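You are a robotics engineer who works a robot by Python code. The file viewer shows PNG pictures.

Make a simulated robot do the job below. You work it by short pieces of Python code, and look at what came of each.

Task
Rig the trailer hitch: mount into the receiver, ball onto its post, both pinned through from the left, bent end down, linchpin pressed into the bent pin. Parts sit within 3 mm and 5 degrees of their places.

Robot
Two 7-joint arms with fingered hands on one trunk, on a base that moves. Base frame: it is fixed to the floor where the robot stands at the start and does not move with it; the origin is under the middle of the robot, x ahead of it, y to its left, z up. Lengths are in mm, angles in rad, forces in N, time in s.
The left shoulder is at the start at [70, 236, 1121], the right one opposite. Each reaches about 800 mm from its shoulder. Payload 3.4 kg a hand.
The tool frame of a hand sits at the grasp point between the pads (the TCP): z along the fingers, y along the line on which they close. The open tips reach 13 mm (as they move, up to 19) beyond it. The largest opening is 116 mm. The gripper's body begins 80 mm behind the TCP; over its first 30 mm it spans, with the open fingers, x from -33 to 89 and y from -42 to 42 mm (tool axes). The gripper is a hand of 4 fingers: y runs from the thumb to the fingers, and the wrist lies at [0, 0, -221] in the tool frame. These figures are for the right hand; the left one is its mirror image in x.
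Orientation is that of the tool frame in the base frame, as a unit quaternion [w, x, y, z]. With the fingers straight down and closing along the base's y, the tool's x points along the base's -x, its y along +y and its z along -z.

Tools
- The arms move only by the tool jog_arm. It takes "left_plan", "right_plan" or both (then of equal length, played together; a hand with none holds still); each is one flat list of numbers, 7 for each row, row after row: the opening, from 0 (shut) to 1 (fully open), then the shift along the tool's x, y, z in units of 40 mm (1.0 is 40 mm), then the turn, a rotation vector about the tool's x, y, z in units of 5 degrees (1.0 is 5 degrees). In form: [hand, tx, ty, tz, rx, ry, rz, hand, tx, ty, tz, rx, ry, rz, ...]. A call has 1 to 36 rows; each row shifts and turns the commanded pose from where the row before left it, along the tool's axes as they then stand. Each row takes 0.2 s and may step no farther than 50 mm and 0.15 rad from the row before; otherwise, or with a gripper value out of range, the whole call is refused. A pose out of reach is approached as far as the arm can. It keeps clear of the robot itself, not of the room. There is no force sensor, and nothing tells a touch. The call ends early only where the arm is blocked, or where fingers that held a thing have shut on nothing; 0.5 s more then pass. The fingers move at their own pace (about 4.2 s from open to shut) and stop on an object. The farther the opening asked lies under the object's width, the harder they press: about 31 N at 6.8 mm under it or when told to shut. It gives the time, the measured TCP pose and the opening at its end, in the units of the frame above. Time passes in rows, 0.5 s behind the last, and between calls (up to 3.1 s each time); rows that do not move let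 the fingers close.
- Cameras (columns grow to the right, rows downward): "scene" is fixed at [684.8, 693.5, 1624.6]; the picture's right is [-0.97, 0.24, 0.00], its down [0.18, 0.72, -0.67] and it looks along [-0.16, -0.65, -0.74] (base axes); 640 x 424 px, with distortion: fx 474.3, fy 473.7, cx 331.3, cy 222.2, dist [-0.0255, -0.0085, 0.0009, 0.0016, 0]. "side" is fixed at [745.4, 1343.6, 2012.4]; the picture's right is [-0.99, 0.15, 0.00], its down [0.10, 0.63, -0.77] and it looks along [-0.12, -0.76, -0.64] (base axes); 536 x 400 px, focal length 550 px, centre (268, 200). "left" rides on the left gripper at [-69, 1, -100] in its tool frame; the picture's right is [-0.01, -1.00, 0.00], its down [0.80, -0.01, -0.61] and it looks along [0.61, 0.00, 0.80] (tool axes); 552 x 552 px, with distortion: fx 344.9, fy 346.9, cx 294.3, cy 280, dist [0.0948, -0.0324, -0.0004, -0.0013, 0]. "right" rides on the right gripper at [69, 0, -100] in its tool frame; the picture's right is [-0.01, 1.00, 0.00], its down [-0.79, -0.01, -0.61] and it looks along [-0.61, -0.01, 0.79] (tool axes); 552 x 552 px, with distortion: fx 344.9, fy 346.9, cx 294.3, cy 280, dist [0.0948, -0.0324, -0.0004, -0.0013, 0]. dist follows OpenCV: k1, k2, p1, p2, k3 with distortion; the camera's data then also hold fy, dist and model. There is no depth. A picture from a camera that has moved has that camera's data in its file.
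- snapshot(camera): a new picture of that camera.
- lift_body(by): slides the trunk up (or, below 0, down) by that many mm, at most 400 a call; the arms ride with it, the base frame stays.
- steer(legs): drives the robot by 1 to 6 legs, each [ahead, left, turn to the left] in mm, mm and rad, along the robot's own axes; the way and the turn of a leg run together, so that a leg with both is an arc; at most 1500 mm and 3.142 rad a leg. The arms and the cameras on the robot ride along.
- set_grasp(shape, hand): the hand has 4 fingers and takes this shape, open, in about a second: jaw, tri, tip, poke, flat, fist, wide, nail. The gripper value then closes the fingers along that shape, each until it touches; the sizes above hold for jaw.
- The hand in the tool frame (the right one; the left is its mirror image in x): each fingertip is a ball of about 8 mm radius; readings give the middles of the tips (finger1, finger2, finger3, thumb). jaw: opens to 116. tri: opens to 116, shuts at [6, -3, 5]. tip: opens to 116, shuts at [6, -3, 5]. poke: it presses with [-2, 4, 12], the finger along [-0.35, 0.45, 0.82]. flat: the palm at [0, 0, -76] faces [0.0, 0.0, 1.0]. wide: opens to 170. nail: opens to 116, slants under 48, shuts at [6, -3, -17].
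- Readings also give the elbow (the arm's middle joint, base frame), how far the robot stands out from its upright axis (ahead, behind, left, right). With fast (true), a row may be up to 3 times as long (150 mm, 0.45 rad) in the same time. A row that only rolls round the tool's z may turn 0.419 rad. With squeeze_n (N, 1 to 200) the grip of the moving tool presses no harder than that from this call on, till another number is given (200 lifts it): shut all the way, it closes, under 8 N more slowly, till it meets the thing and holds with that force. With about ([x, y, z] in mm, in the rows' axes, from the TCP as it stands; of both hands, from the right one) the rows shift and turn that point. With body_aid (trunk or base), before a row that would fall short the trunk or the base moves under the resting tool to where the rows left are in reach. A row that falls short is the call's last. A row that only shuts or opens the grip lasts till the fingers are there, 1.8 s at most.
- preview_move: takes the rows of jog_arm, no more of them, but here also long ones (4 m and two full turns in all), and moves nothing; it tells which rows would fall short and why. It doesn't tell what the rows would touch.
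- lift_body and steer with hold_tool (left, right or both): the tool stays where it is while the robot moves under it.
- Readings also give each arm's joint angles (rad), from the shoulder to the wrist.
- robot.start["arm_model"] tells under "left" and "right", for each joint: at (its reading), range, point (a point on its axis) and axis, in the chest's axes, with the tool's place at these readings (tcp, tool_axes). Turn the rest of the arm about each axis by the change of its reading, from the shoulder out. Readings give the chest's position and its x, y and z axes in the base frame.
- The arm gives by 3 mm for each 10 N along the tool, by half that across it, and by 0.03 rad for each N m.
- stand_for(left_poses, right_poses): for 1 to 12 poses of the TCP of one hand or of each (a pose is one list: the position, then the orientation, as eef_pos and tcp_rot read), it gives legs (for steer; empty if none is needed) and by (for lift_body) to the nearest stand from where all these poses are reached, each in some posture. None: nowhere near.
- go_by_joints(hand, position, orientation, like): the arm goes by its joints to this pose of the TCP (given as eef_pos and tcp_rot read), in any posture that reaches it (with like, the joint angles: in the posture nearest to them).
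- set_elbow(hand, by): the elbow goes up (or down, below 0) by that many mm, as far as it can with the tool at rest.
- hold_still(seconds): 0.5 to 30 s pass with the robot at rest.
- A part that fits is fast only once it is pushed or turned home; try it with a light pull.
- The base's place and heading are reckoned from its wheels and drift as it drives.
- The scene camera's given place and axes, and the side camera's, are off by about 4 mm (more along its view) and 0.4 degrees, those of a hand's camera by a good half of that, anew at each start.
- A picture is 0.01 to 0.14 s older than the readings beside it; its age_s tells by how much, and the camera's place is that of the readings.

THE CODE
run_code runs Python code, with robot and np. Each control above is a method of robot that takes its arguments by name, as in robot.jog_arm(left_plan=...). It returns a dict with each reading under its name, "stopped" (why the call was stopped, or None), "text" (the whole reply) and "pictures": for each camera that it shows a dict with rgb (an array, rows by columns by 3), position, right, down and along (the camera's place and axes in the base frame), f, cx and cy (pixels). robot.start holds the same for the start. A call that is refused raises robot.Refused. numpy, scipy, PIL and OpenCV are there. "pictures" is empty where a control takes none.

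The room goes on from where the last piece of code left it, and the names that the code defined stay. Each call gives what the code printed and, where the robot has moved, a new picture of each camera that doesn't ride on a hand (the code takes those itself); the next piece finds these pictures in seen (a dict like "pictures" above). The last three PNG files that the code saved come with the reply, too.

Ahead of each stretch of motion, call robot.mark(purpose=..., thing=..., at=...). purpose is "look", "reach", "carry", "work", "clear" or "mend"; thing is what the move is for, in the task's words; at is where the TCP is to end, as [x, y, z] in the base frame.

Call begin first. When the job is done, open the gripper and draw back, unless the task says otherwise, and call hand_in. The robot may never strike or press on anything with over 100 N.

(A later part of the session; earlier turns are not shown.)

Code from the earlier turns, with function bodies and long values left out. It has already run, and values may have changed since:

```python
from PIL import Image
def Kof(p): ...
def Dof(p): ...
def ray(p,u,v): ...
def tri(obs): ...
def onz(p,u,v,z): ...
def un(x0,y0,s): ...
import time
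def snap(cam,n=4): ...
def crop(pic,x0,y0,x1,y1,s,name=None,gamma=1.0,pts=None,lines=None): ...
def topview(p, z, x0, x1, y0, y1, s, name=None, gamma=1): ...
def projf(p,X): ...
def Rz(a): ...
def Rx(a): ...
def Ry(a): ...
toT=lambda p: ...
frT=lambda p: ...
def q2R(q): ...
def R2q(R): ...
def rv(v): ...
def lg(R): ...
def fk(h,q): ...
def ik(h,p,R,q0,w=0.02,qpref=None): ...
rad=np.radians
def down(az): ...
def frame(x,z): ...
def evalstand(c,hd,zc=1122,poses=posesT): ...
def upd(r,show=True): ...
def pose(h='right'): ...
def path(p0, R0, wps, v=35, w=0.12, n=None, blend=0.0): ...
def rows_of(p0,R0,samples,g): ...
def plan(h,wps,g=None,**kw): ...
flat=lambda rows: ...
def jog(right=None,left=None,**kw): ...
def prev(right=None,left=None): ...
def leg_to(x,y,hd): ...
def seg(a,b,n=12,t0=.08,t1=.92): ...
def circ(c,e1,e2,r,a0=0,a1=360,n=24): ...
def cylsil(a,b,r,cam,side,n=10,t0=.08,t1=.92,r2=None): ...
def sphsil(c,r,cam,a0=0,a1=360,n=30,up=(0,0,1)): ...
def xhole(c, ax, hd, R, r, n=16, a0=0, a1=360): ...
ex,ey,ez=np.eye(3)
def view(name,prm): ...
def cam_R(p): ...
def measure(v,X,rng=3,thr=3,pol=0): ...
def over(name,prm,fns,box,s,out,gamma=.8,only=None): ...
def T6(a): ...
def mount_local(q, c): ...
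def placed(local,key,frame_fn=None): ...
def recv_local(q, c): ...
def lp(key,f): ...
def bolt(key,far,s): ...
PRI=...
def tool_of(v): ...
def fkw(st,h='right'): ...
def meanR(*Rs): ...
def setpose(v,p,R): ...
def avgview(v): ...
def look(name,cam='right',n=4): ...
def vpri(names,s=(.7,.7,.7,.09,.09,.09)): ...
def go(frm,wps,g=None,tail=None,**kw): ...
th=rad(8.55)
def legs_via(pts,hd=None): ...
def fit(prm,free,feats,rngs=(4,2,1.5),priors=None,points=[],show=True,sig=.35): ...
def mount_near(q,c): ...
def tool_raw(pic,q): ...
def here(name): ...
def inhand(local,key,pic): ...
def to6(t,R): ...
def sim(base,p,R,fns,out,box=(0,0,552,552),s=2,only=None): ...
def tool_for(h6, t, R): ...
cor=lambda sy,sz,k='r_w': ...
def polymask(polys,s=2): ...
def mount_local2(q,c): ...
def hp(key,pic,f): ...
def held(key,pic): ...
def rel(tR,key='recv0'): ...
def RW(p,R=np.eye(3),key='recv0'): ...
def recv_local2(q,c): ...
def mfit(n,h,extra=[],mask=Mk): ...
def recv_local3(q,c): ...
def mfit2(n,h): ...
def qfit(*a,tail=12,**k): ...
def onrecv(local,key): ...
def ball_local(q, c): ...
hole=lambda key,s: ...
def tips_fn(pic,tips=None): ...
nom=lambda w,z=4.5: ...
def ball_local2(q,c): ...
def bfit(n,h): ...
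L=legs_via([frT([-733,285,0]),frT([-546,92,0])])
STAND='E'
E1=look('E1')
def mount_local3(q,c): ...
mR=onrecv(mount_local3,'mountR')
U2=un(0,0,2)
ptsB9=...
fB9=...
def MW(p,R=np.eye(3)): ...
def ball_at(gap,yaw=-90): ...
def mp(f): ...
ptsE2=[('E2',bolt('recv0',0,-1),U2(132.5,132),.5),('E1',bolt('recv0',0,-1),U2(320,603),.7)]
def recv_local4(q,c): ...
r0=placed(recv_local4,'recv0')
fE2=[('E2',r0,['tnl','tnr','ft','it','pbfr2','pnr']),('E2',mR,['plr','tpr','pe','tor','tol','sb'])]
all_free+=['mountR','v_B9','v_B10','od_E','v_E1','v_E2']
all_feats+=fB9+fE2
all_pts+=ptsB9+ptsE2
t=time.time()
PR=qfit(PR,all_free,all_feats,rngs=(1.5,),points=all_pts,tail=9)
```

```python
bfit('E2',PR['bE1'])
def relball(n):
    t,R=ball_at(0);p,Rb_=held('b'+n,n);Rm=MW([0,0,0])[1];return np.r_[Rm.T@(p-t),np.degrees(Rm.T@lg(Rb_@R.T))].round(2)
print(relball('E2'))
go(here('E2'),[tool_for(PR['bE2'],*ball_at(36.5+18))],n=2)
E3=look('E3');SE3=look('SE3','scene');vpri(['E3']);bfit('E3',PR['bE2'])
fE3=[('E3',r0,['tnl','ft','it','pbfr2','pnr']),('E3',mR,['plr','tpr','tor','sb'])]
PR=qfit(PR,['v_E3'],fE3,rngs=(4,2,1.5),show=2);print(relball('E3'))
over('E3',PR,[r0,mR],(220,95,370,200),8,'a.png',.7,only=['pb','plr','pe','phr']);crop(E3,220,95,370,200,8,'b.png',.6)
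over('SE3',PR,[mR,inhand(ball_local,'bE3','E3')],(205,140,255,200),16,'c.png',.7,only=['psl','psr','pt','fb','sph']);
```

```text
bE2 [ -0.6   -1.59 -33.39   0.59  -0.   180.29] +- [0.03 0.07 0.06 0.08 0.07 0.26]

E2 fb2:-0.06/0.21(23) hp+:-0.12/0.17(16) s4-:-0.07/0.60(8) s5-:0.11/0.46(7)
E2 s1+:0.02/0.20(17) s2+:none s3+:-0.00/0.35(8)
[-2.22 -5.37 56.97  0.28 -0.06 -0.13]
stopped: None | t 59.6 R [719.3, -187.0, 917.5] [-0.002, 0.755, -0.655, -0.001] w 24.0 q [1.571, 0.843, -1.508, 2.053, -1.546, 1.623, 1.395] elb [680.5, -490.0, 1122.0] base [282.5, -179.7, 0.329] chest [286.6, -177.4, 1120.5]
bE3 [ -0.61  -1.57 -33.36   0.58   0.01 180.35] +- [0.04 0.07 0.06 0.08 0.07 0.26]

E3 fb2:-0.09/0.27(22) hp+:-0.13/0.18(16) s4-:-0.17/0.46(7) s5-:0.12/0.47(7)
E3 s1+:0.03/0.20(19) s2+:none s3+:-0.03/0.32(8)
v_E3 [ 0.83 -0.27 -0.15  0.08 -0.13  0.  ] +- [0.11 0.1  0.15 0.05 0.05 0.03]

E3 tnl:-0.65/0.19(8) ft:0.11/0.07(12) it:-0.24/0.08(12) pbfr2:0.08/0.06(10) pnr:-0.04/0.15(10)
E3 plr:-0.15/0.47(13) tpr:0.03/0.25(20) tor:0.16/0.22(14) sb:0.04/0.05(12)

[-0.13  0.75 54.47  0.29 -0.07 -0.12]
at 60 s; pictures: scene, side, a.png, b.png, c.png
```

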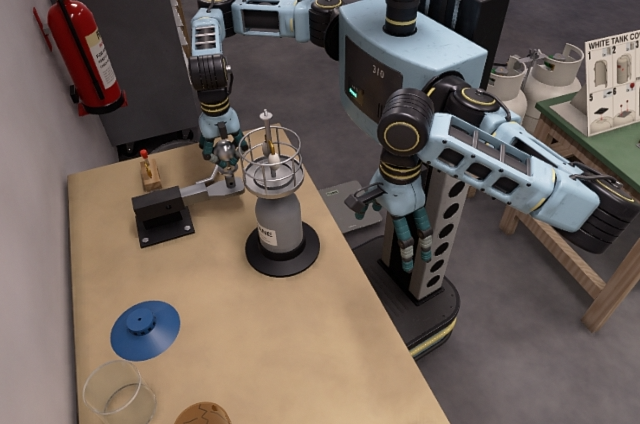

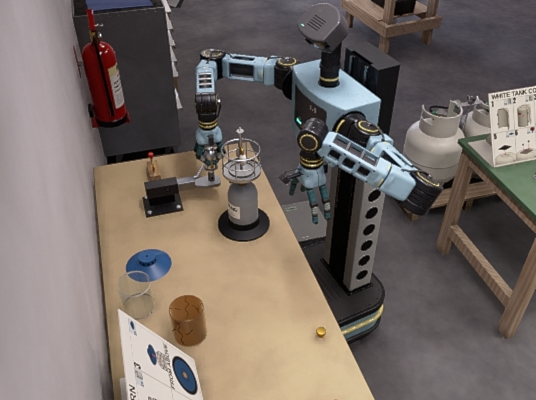

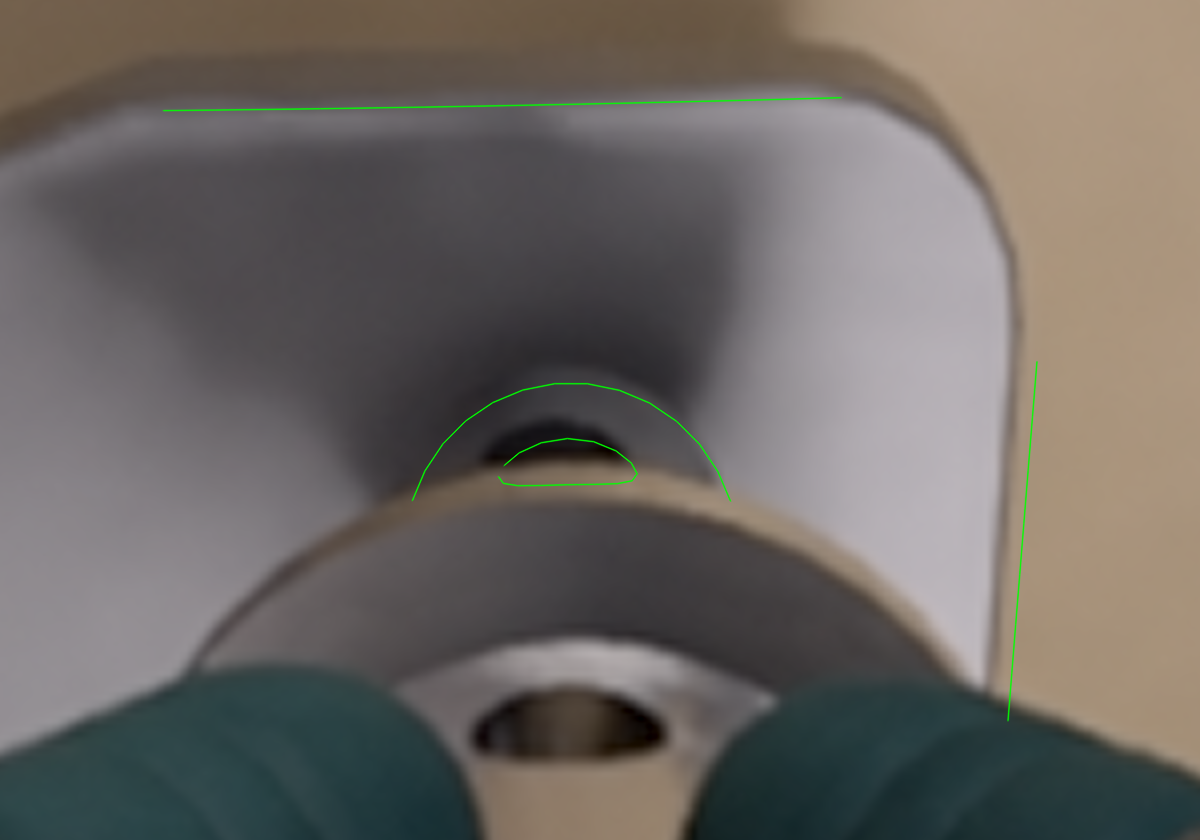

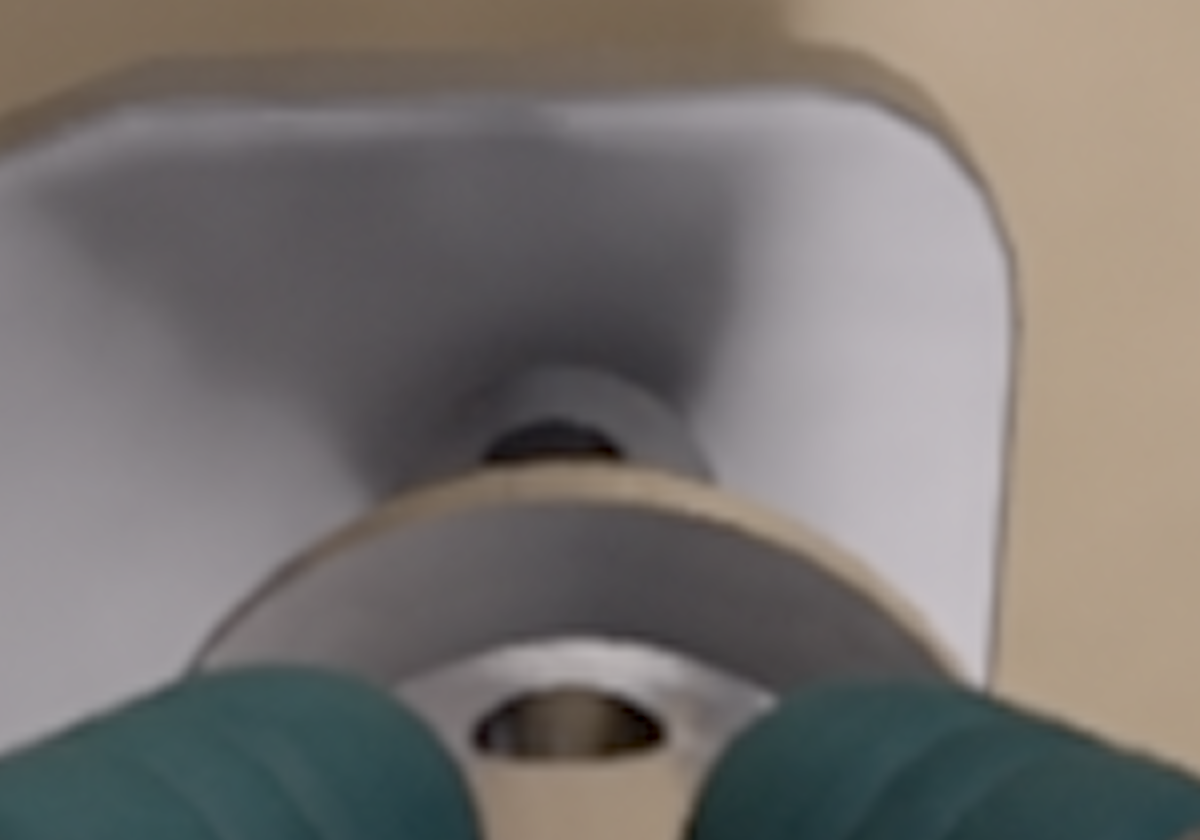

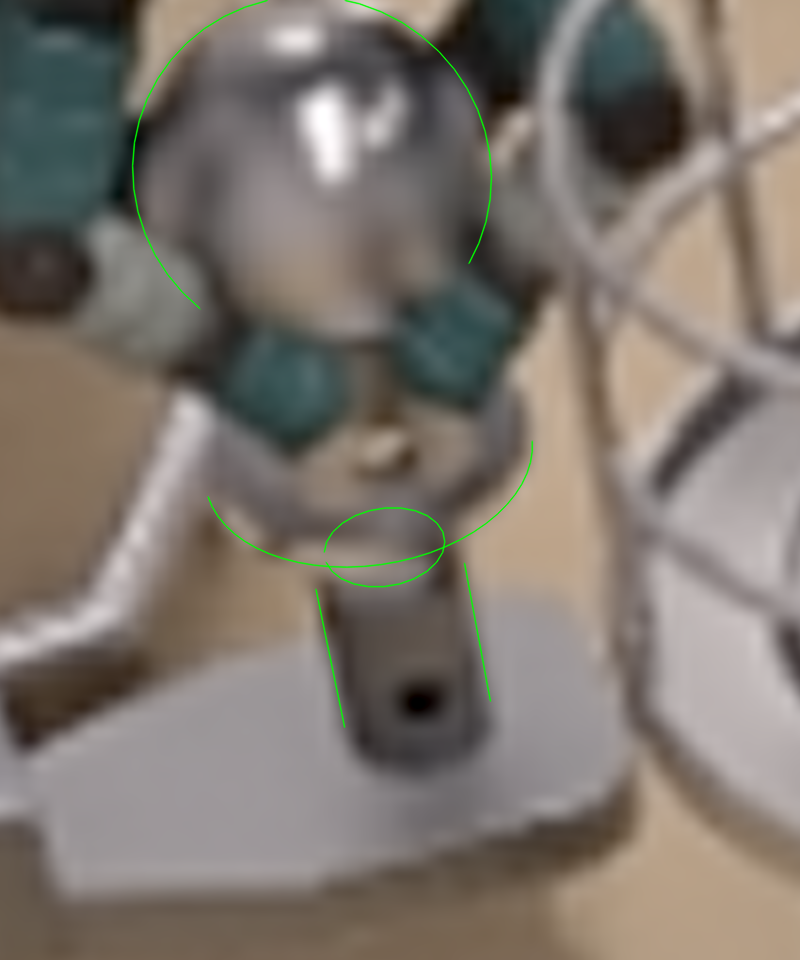

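```python
_view=view
def view(name,prm):
    q=_view(name,prm)
    if q.get('cam','right')=='right' and 'in_right' in prm:
        d=prm['in_right'];q['f']=q['f']*(1+d[0]/100);q['fy']=q['fy']*(1+(d[0]+d[1])/100);q['cx']=q['cx']+d[2];q['cy']=q['cy']+d[3];q['dist']=np.array(q['dist'])+np.array([d[4],d[5],0,0,0])/100
    return q
PR['in_right']=np.zeros(6);PRI['in_right']=(np.zeros(6),[.5,.2,1.5,1.5,1,1])
Ec=un(220,95,8)
ptsE3=[('E3',mp(lambda q:[-q['m_px'],-q['m_pr'],-q['m_h']/2+q['m_pt']+q['m_phz']-q['m_phr']]),Ec(554,421),.15),('E3',mp(lambda q:[-q['m_px'],-q['m_pr'],-q['m_h']/2+q['m_pt']]),Ec(556,366),.3)]
Q=fit(PR,['v_E3'],[('E3',mR,['plr','tpr','tor','sb','pe'])],rngs=(3,1.5),points=ptsE3,show=2)
PRo=PR;PR=Q;print(relball('E3'));PR=PRo
fE3=[('E3',r0,['tnl','ft','it','pbfr2','pnr']),('E3',mR,['tpr','tor','sb','pe','tol','bor'])]
t=time.time();Q2=qfit(Q,all_free+['v_E3','in_right'],all_feats+fE3,rngs=(2.5,1.5),points=all_pts+ptsE3,tail=11);print(time.time()-t)
PR=Q2;bfit('E3',PR['bE3']);print(relball('E3'));PR=PRo
```

```text
v_E3 [ 0.44 -0.47  3.2  -0.15  0.15 -0.34] +- [0.14 0.15 0.25 0.08 0.08 0.04]

E3 plr:0.15/0.57(14) tpr:0.30/0.14(20) tor:0.01/0.08(14) sb:-0.19/0.06(12) pe:-0.82/0.08(5)
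E3 [-0.14  0.86]; E3 [-0.43  1.03]; [-0.7   0.49 57.81  0.1   0.25 -0.46]
recv0 [ 836.94 -181.34  833.54   -0.01    0.      8.37] +- [1.09 1.09 0.62 0.02 0.02 0.15]
mountA [624.66 375.07 774.49  -0.01   0.    91.88] +- [1.61 1.65 0.69 0.02 0.02 0.17]
od_A [ 0.14 -4.58 -0.15] +- [1.32 1.61 0.17]
od_B [-2.75 -4.86 -0.13] +- [1.15 1.03 0.14]
cam_scene [-1.82 -0.95  3.    0.14 -0.08  0.26] +- [3.16 2.78 2.61 0.13 0.16 0.12]
cam_right [ 0.13  1.41  3.06  0.13 -0.03  0.04] +- [0.22 0.43 0.52 0.08 0.05 0.07]
r_w 41.66 +- [0.1]; r_L 109.87 +- [0.31]; r_i 32.88 +- [0.11]; r_hx 35.09 +- [0.23]; r_p0 -3.85 +- [0.17]; r_p1 121.58 +- [0.49]; r_pw 109.37 +- [0.31]; r_pz 68.51 +- [0.38]; r_pt 6.12 +- [0.39]; r_bi 13.05 +- [0.11]; r_bz 7.02 +- [0.32]; m_w 31.4 +- [0.07]; m_h 31.4 +- [0.15]; m_L 155.15 +- [0.33]; m_hx 59.74 +- [0.17]; m_hr 6.35 +- [0.07]; m_pt 13.7 +- [0.16]; m_px 214.8 +- [0.43]; m_pw 55.48 +- [0.33]; m_ph 36.25 +- [0.16]; m_pr 11.39 +- [0.05]; m_ptr 8.99 +- [0.05]; m_phz 14.46 +- [0.19]; m_phr 4.3 +- [0.1]; m_pe 29.6 +- [0.11]; m_pw2 53.71 +- [0.13]; m_tx 189.54 +- [0.39]; m_w0 31.94 +- [0.08]; hB2 [128.18  -0.52  -1.99  -1.16   0.65  -0.57] +- [0.27 0.3  0.64 0.22 0.11 0.09]
hB3 [128.18  -0.62  -2.09  -1.16   0.69  -0.6 ] +- [0.27 0.31 0.6  0.16 0.1  0.09]
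hB4 [128.17  -0.67  -2.16  -1.2    0.73  -0.62] +- [0.27 0.31 0.6  0.16 0.1  0.09]
hB5 [128.17  -0.76  -2.27  -1.17   0.75  -0.66] +- [0.27 0.3  0.59 0.17 0.1  0.09]
hB6 [128.17  -0.84  -2.47  -1.11   0.82  -0.71] +- [0.27 0.3  0.58 0.17 0.11 0.09]
hB7 [128.17  -0.89  -2.7   -1.11   0.9   -0.72] +- [0.26 0.28 0.56 0.27 0.12 0.09]
mountR [95.08  0.86  0.59 -0.35 -0.92  0.23] +- [0.26 0.12 0.28 0.08 0.1  0.05]
od_E [ -3.8  -10.82  -0.22] +- [1.23 1.17 0.16]
in_right [ 0.07 -0.19 -0.27 -1.56 -0.04  0.24] +- [0.2  0.1  0.33 0.66 0.37 0.35]
SB7 psl:0.13/0.09(10) psr:-0.08/0.07(10) pb:0.12/0.06(14)
B9 tl:0.09/0.29(19) tr:0.09/0.18(20) kt:-0.00/0.09(12) it:0.10/0.08(12) pl:-0.19/0.11(16) pr:0.12/0.09(16) pbfl:-0.11/0.09(8) pbfr:-0.07/0.03(8)
B9 tpl+:-0.20/0.11(20) tpr+:-0.27/0.19(20) pll+:-0.30/0.05(6) plr+:-0.03/0.04(6) sb-:0.24/0.07(12) tol:0.17/0.27(13) tor:0.10/0.65(14)
B10 pt:0.00/0.20(20) pb:0.07/0.13(13) pll+:-0.00/0.07(14) tpl+:0.06/0.18(9) tpr:0.28/0.44(20) peb:0.11/0.12(8) tol:-0.02/0.15(13)
B10 it:-0.12/0.08(12) ft:0.08/0.10(12) tnl:0.03/0.08(15) pl:-0.03/0.06(16) pbfr:-0.05/0.05(8)
SB9 psl:0.05/0.09(10) psr:-0.08/0.06(10) pb:0.10/0.08(14) plr:0.13/0.30(9) tpr:0.24/0.22(20)
E2 tnl:-0.12/0.07(9) tnr:-1.23/0.00(1) ft:0.07/0.09(12) it:-0.23/0.07(12) pbfr2:0.20/0.09(11) pnr:0.03/0.22(11)
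E2 plr:-0.35/0.51(12) tpr:0.10/0.17(20) pe:-0.21/0.00(1) tor:0.28/0.09(14) tol:0.78/0.13(8) sb:0.00/0.05(12)
E3 tnl:0.17/0.15(8) ft:none it:none pbfr2:0.12/0.14(10) pnr:-0.41/0.14(2)
E3 tpr:0.19/0.17(20) tor:0.24/0.06(14) sb:-0.15/0.08(12) pe:-0.34/0.12(7) tol:0.06/0.47(13) bor:-0.52/0.21(14)
R0 [-0.05 -0.04]; R0 [-0.37  0.2 ]; R0 [-0.1   0.24]; R0 [0.03 0.05]; S0 [ 0.38 -0.48]; S0 [ 0.08 -0.42]; B3 [-0.17  0.29]; B3 [-0.31  0.09]; B3 [-0.2   0.32]; B3 [0.49 0.37]; B6 [0.46 0.17]; B7 [-0.19 -0.11]; B7 [-0.2  -0.42]; B9 [ 0.15 -0.74]; B9 [-0.18 -1.1 ]; B9 [-0.28 -0.34]; B9 [-0.27 -0.58]; B10 [-0.19  0.24]; B10 [ 0.34 -0.05]; B10 [0.18 0.22]; E2 [1.14 0.97]; E1 [0.12 0.17]; E3 [-0.11  0.23]; E3 [-0.39  0.65]; 
89.89641976356506
bE3 [ -0.68  -1.62 -33.35   0.62  -0.01 180.37] +- [0.04 0.07 0.06 0.08 0.07 0.26]

E3 fb2:-0.11/0.29(22) hp+:-0.10/0.19(16) s4-:-0.23/0.48(7) s5-:0.03/0.45(7)
E3 s1+:0.03/0.21(19) s2+:none s3+:0.01/0.35(8)
[-0.69  0.29 56.35  0.71  0.21 -0.34]
at 60 s; pictures: none, as the robot has not moved
```

```python
PR=Q2
def ball_t(gap,dy=0):
    t,R=ball_at(gap);return tool_for(PR['bE3'],t+Rz(th)@[0,dy,0],Rz(th)@Rx(rad(.3))@Rz(-th)@R)
go(here('E3'),[ball_t(42,-.3),ball_t(7,-.3)],v=7)
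E4=look('E4');SE4=look('SE4','scene');vpri(['E4']);bfit('E4',PR['bE3'])
over('E4',PR,[r0,mR],(0,0,552,552),2,'a.png',.7,only=['plr','pe','tpr','sb','tor','plbr']);crop(SE4,205,150,255,210,16,'c.png',.7);
```

```text
stopped: None | t 62.3 R [722.3, -187.0, 867.9] [0.001, 0.759, -0.651, 0.005] w 24.0 q [1.503, 0.838, -1.595, 2.046, -1.656, 1.532, 1.388] elb [680.9, -488.7, 1107.7] base [282.5, -179.7, 0.329] chest [286.8, -177.3, 1120.8]
bE4 [ -0.65  -1.62 -33.47   0.52  -0.1  180.45] +- [0.05 0.1  0.08 0.12 0.08 0.31]

E4 fb2:-0.13/0.21(15) hp+:-0.09/0.21(16) s4-:-0.13/0.64(8) s5-:-0.05/0.32(5)
E4 s1+:0.12/0.49(9) s2+:0.50/0.61(2) s3+:0.04/0.40(8)
at 62 s; pictures: scene, side, a.png, c.png
```

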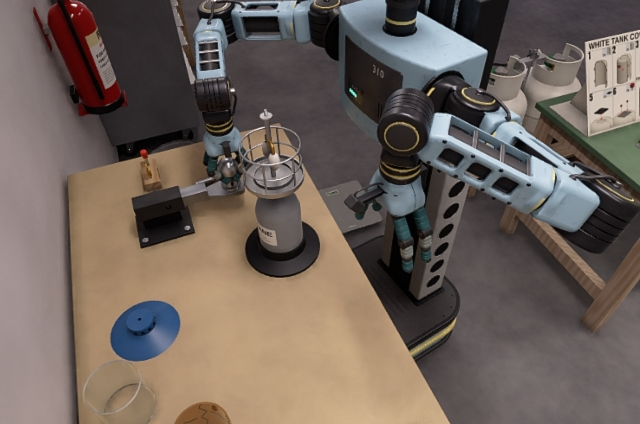

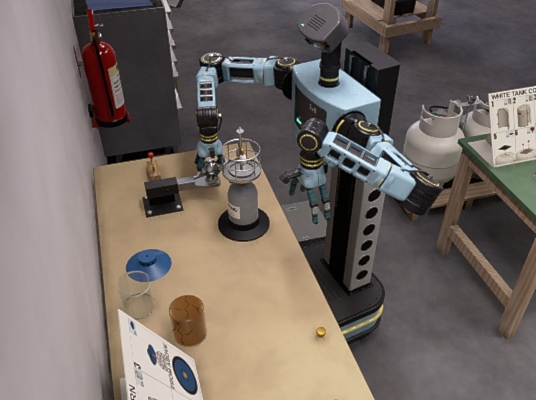

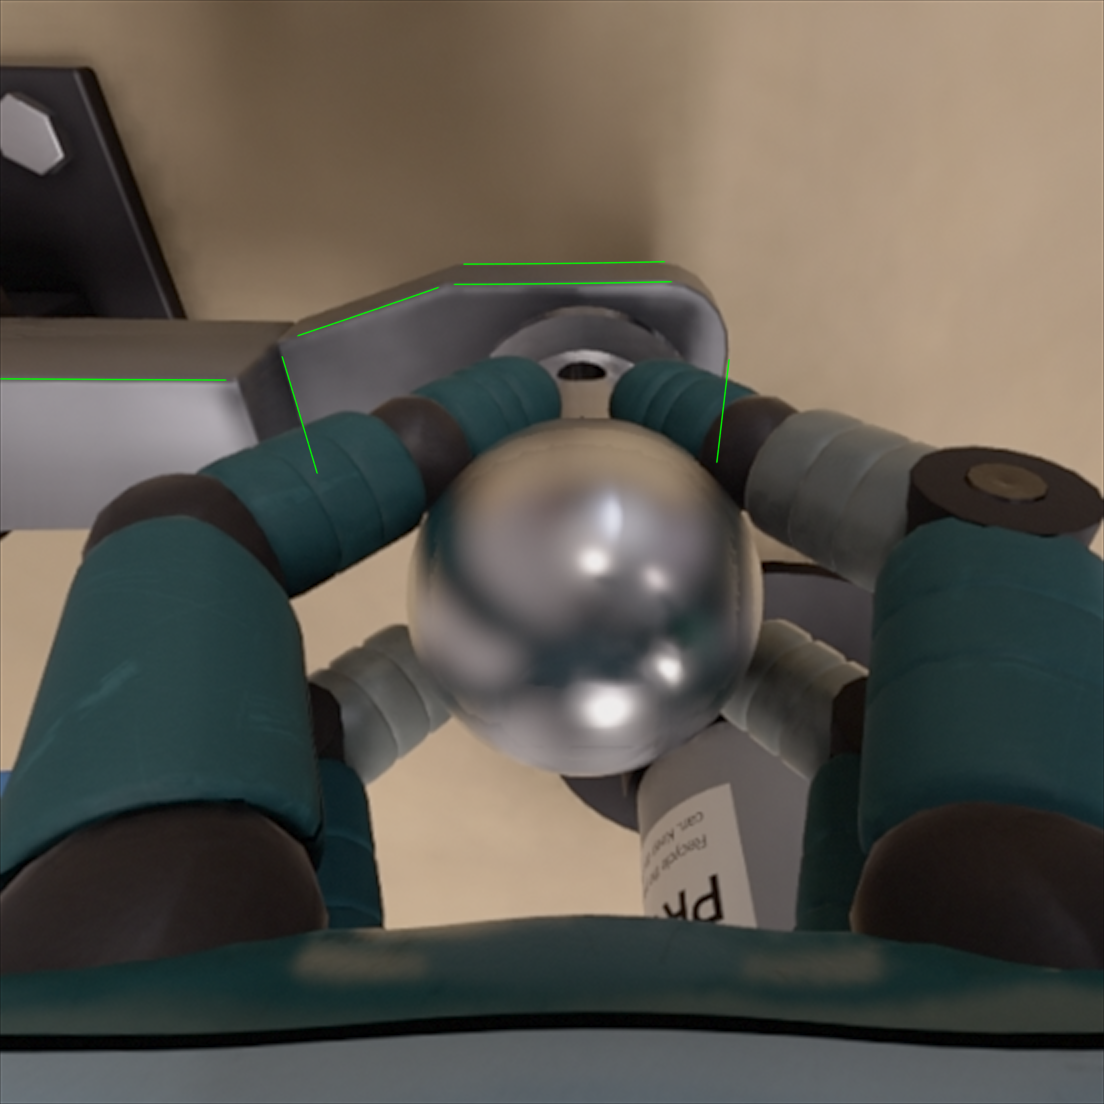

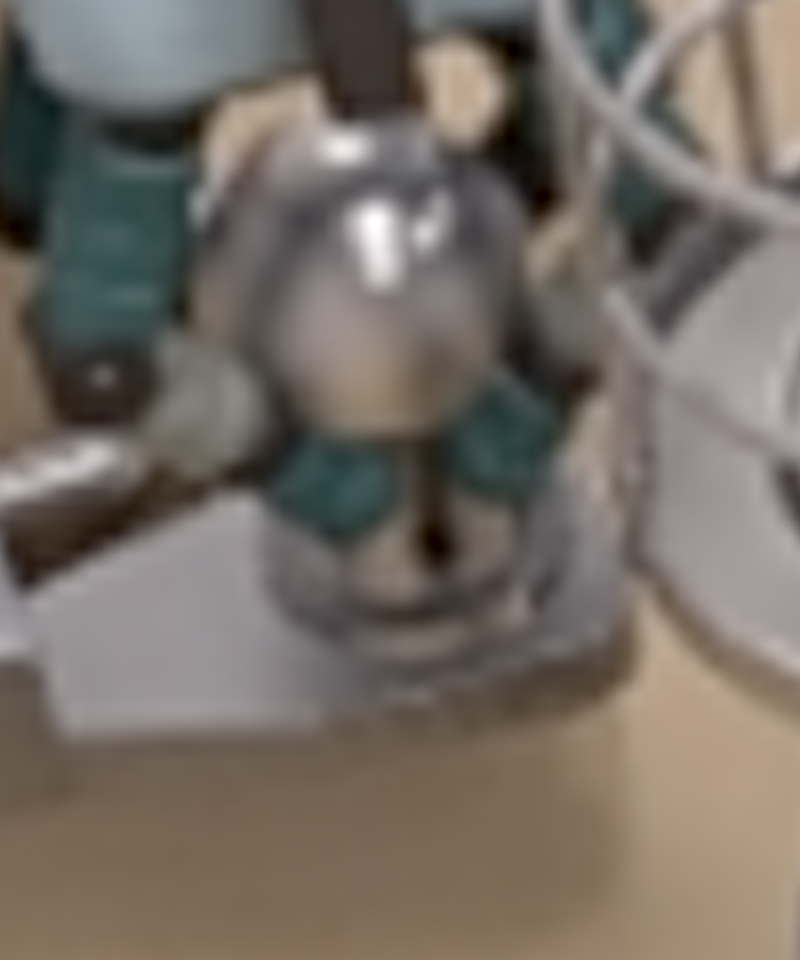

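```python
MkE=polymask([[(0,0),(1104,0),(1104,350),(480,350),(330,400),(100,470),(80,540),(0,540)]])
def efit(n):
    PR.update(qfit(PR,['v_'+n],[(n,r0,['pbfr2','pnr'],MkE),(n,mR,['tpr','tor','sb','plr','plbr','bor','tol'],MkE)],rngs=(3,1.5),show=2));print(relball(n))
efit('E4')
go(here('E4'),[tool_for(PR['bE4'],*ball_at(-.7))],n=3)
E5=look('E5');vpri(['E5']);bfit('E5',PR['bE4']);efit('E5')
crop(E5,220,120,370,225,8,'b.png',.6);
```

```text
v_E4 [-0.24 -0.26  0.13  0.11 -0.16 -0.06] +- [0.11 0.13 0.27 0.07 0.05 0.03]

E4 pbfr2:0.08/0.12(11) pnr:0.07/0.05(3)
E4 tpr:-0.09/0.42(20) tor:0.94/0.12(10) sb:-0.13/0.07(5) plr:-0.02/0.95(10) plbr:-0.05/0.25(9) bor:-0.03/0.21(14) tol:0.29/0.05(3)

[-0.12 -0.17  5.02 -0.19 -0.    0.3 ]
stopped: None | t 63.5 R [721.6, -187.0, 862.9] [0.001, 0.759, -0.651, 0.004] w 24.0 q [1.494, 0.838, -1.6, 2.044, -1.665, 1.524, 1.386] elb [679.5, -489.0, 1100.9] base [282.5, -179.7, 0.329] chest [286.3, -177.4, 1120.9]
bE5 [ -0.04  -1.04 -34.03  -0.27   0.42 181.66] +- [0.05 0.1  0.09 0.11 0.08 0.3 ]

E5 fb2:0.19/0.57(17) hp+:-0.13/0.19(16) s4-:-0.10/0.44(7) s5-:0.38/0.37(5)
E5 s1+:-0.10/0.53(7) s2+:-0.15/0.70(2) s3+:-0.07/0.29(7)
v_E5 [-0.14 -0.05 -0.07  0.08 -0.15 -0.03] +- [0.1  0.11 0.24 0.07 0.05 0.03]

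E5 pbfr2:0.08/0.08(11) pnr:-0.15/0.13(3)
E5 tpr:0.12/0.50(20) tor:1.21/0.07(8) sb:-0.21/0.06(5) plr:-0.57/0.17(12) plbr:0.26/0.14(9) bor:0.05/0.23(14) tol:0.27/0.04(4)

[-0.73  0.58  0.38  0.36  0.81  1.52]
at 64 s; pictures: scene, side, b.png
```

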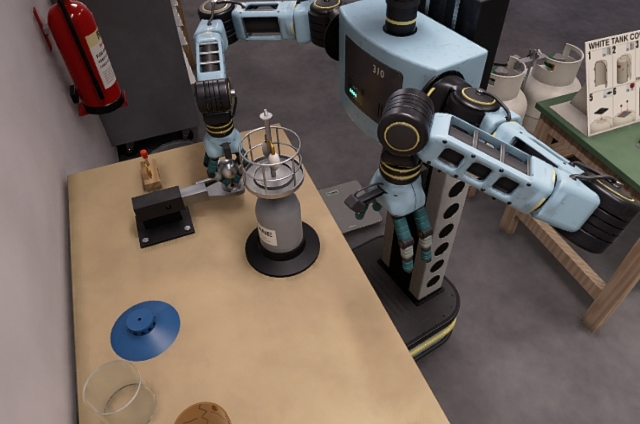

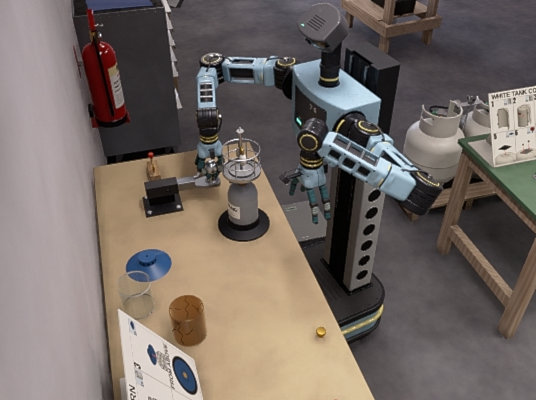

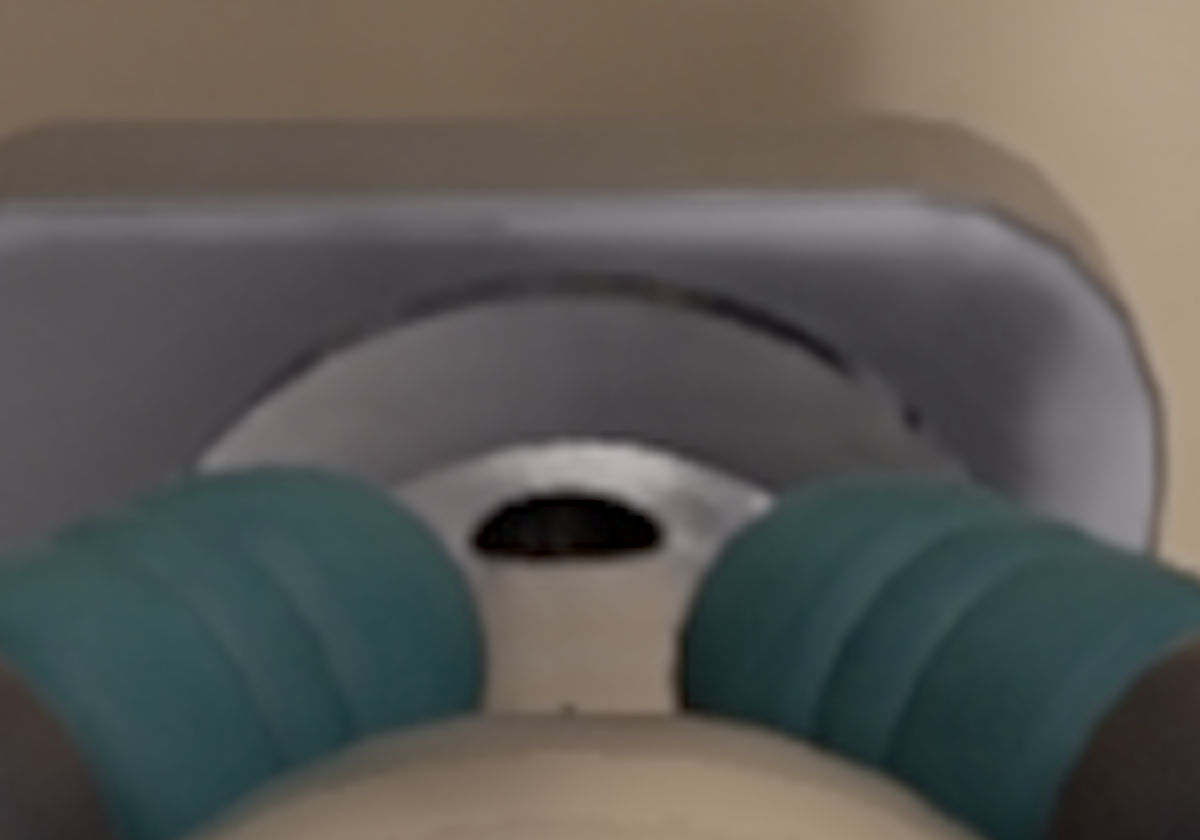

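```python
p,R=tool_of(E5)
robot.mark(purpose='clear',thing='ball',at=[float(x) for x in p+[0,0,75]])
jog([[0,0,0,1/40,0,0,0],[.62,0,0,0,0,0,0],[.62,0,0,0,0,0,0]])
E6=look('E6');vpri(['E6'])
def onmount(local,key):
    def ff(q):
        t0,R0_=T6(q['recv0']);t,Rm=T6(q['mountR']);return t0+R0_@(t+Rm@[-q['m_px'],0,-q['m_h']/2+q['m_pt']]),R0_@Rm
    return placed(local,key,ff)
PR['ballM']=np.array([0,0,0,0,0,-90.]);bM=onmount(ball_local2,'ballM')
over('E6',PR,[bM,mR],(170,110,420,400),4,'a.png',.7,only=['plr','pe','tpr','fb','hp','sph']);
```

```text
stopped: None | t 65.1 R [722.2, -185.9, 861.1] [0.001, 0.758, -0.652, 0.006] w 72.6 q [1.491, 0.833, -1.604, 2.039, -1.67, 1.522, 1.386] elb [678.6, -487.5, 1103.8] base [282.4, -179.7, 0.329] chest [287.1, -177.9, 1120.4]
at 65 s; pictures: scene, side, a.png
```

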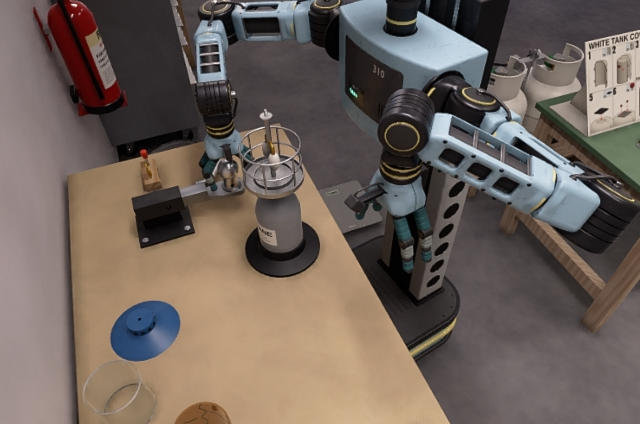

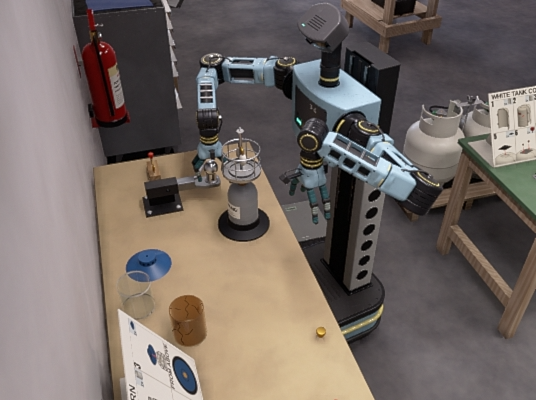

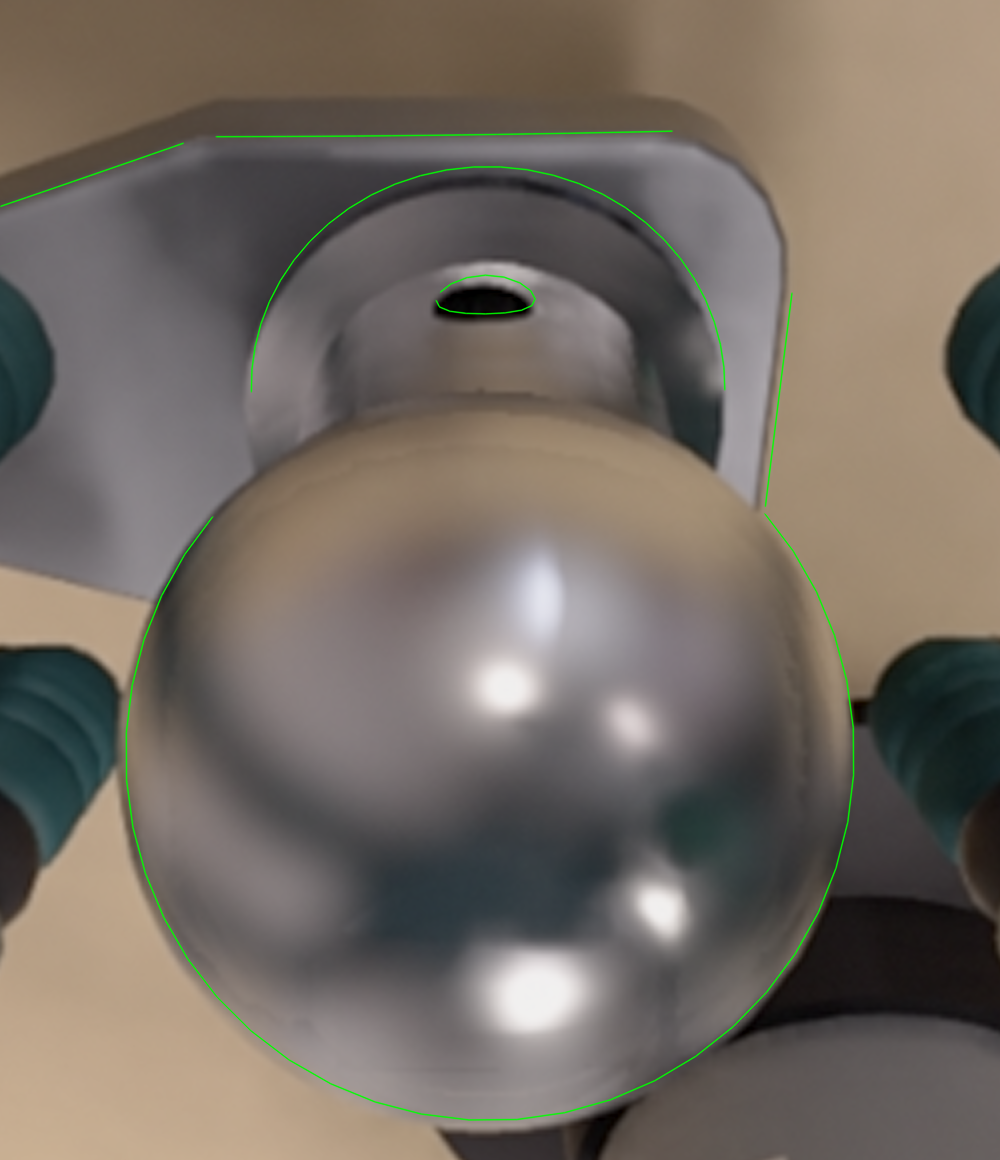

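```python
zT=PR['recv0'][2]-PR['r_pz']-PR['r_pt'];print('table',zT)
O=np.array([*PR['recv0'][:2],0]);th=rad(PR['recv0'][5])
v=view('E1',PR);v9=view('B9',PR)
tip=onz(v,*U2(277,123),zT+5.5);bend=onz(v,*U2(347,371),zT+5.5);end=onz(v9,*U2(251,281),zT+5.5);bend9=onz(v9,*U2(196,125),zT+5.5);print(tip,bend,bend9,end,np.linalg.norm(tip-bend),np.linalg.norm(end-bend9))
def pin_local(q,c):
    # origin at the bend; x toward the tip; the short leg lies in the x-y plane, toward +y
    r,L,S,a=q['p_r'],q['p_L'],q['p_S'],rad(q['p_a']);s=np.array([-np.cos(a),np.sin(a),0]);C={}
    for k,n in((1,'l'),(-1,'r')):
        C['L'+n]=cylsil([6,0,0],[L-6,0,0],r,c,k,24,0,1);C['S'+n]=cylsil(7*s,S*s,r,c,k,14,0,.95)
        C['T'+n]=cylsil([L-q['p_tl'],0,0],[L,0,0],r,c,k,4,0.1,.9,r2=q['p_tr'])
        C['h'+n]=xhole([L-q['p_h'],0,0],ex,k*ey,r,q['p_hr'])
    C['tip']=circ([L,0,0],ey,ez,q['p_tr']);C['end']=circ(S*s,np.cross(s,ez),ez,r)
    C['tipU']=circ([L,0,0],ey,ez,q['p_tr'],25,155,8);C['endU']=circ(S*s,np.cross(s,ez),ez,r,25,155,8)
    return C
d=tip-bend;d2=end-bend9
PR.update(p_r=5.6,p_L=float(np.linalg.norm(d)),p_S=float(np.linalg.norm(d2)),p_a=float(np.degrees(np.arccos(-d@d2/np.linalg.norm(d)/np.linalg.norm(d2)))),p_tl=4,p_tr=3.5,p_h=14,p_hr=2.5,pinT=np.r_[bend,0,0,np.degrees(np.arctan2(d[1],d[0]))]);print(PR['p_a'],PR['pinT'])
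pT=placed(pin_local,'pinT')
a=over('E1',PR,pT,(115,50,200,230),6,None,.7);b=crop(E1,115,50,200,230,6,None,.7);Image.fromarray(np.hstack([a,b])).save('a.png')
over('B9',PR,pT,(0,0,160,160),6,'b.png',.7);over('B10',PR,pT,(0,130,70,200),10,'c.png',.7);
```

```text
table 758.9108845732255
[ 742.1 -379.2  764.4] [ 773.1 -306.8  764.4] [ 771.6 -307.   764.4] [ 814.6 -299.   764.4] 78.75760280760198 43.73785545725808
56.28133071850704 [ 773.1        -306.8         764.4           0.            0.         -113.17948555]
at 65 s; pictures: a.png, b.png, c.png
```

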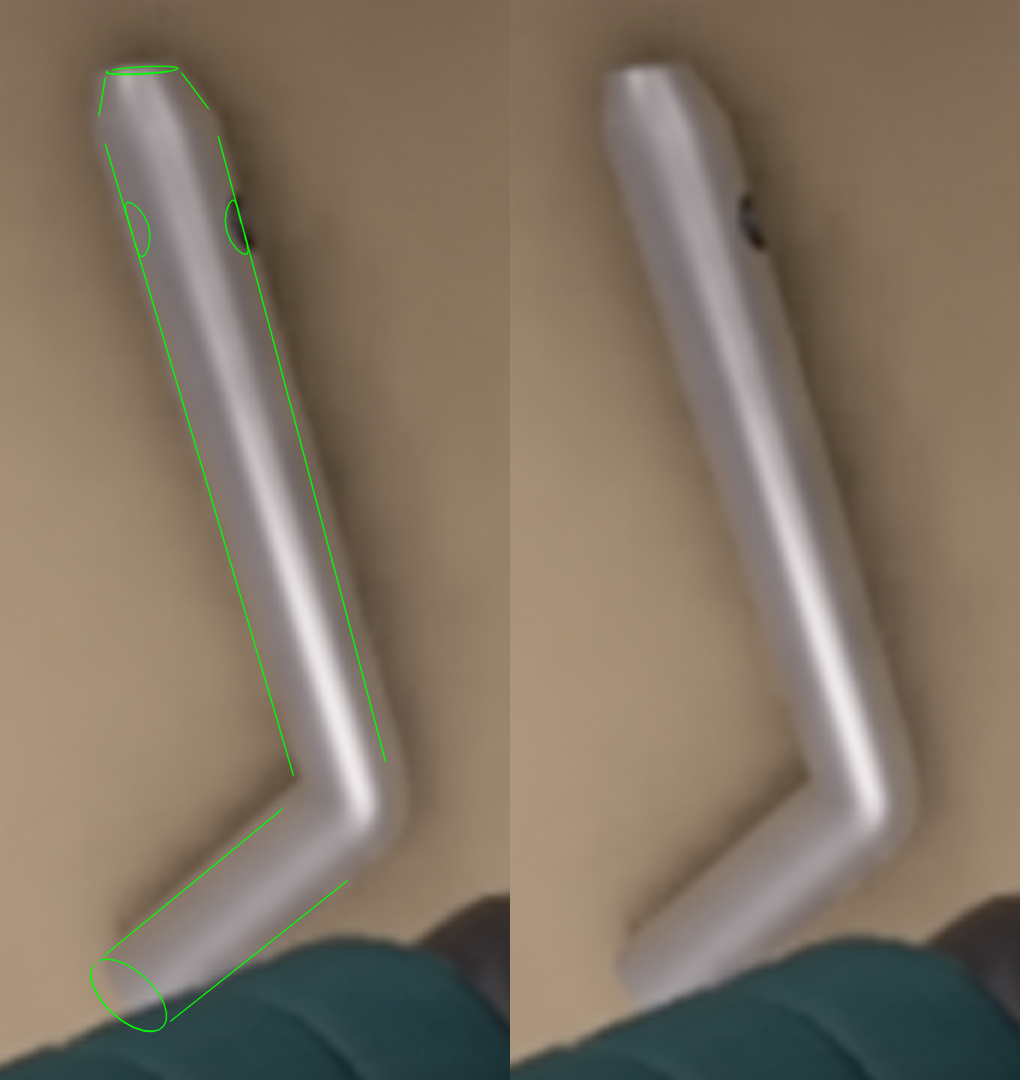

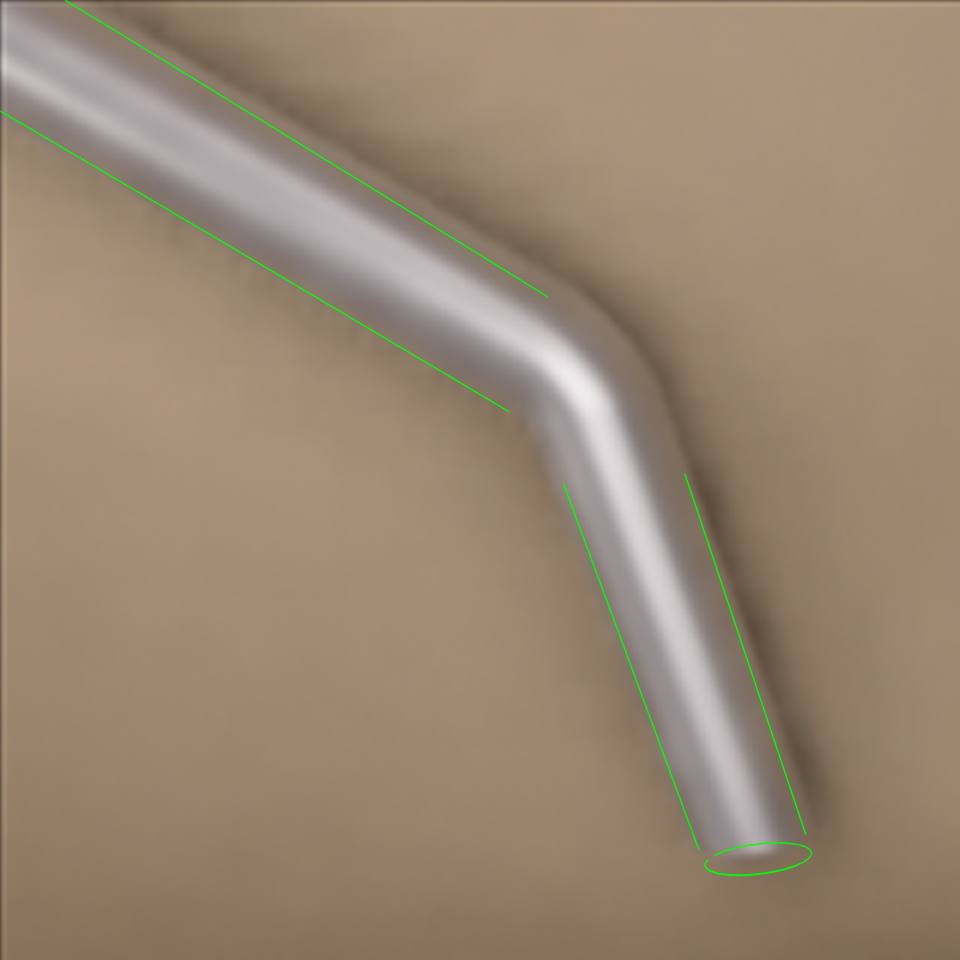

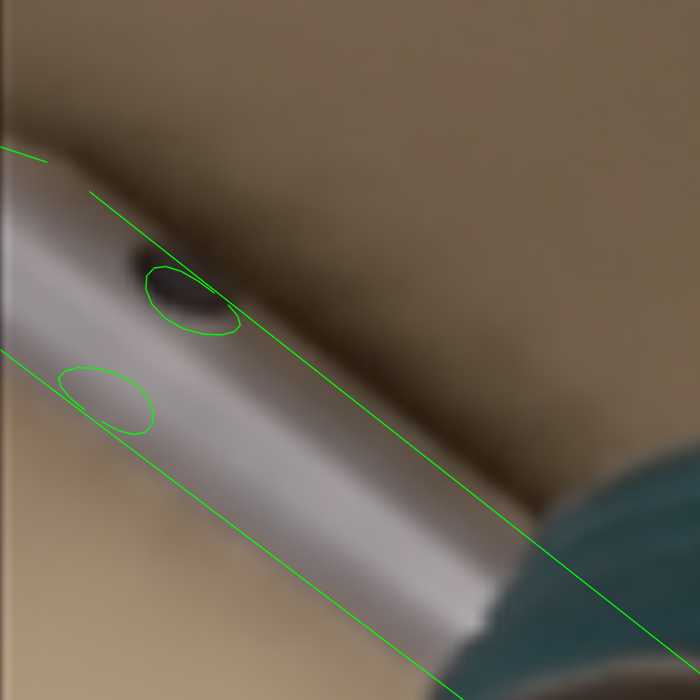

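```python
PR.update(p_r=6,p_tr=4,p_tl=5,p_h=13.2,p_hr=2.4,p_L=79,p_S=44,p_a=55.5);PR['pinT']=np.array([772.0,-306.8,zT+6,0,0,-113.0])
def pin_grasp(a=21.5):
    t,R=T6(PR['pinT']);al=rad(PR['p_a']);s=np.array([-np.cos(al),np.sin(al),0])
    b=-a*np.cos(al)+np.sqrt(38**2-(a*np.sin(al))**2);A_=t+R@(a*ex);B_=t+R@(b*s);d=B_-A_
    return (A_+B_)/2,down(np.degrees(np.arctan2(d[1],d[0])))
def odo(p):
    d=PR['od_'+STAND];t=np.array([700,0,0.]);return [float(x) for x in t+Rz(-rad(d[2]))@(np.array(p)-t-[d[0],d[1],0])]
G,RG=pin_grasp();print(toT(G))
cur=here('E6')
S_=path(*cur,[(cur[0]+[0,-3,78],cur[1]),(frT([-95,-85,925]),down(330)),(G+[0,0,70],RG)],v=28,w=.14,blend=.8)
rows=rows_of(*cur,S_,.62);print(len(rows));prev(rows)
robot.mark(purpose='reach',thing='bent pin',at=odo(G+[0,0,7]))
jog(rows)
E7=look('E7');vpri(['E7']);over('E7',PR,[pT,mR,bM],(0,0,552,552),2,'a.png',.7,only=['Ll','Lr','Sl','Sr','tip','end','plr','pe','tpr','sph','hp']);
```

```text
[ -77.4 -123.3  764.9]
20
every row is in reach
right fingertips at the last pose, as now bent (base frame): [[826.0, -326.0, 830.0], [797.0, -351.0, 830.0], [741.0, -282.0, 830.0], [770.0, -258.0, 830.0]]
stopped: None | t 69.7 R [784.0, -304.9, 834.6] [-0.001, 0.942, 0.336, 0.001] w 71.8 q [1.395, 1.173, -1.571, 1.967, -1.698, 1.445, -1.126] elb [627.4, -565.5, 1098.7] base [282.5, -179.7, 0.329] chest [285.2, -177.2, 1119.9]
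at 70 s; pictures: scene, side, a.png
```

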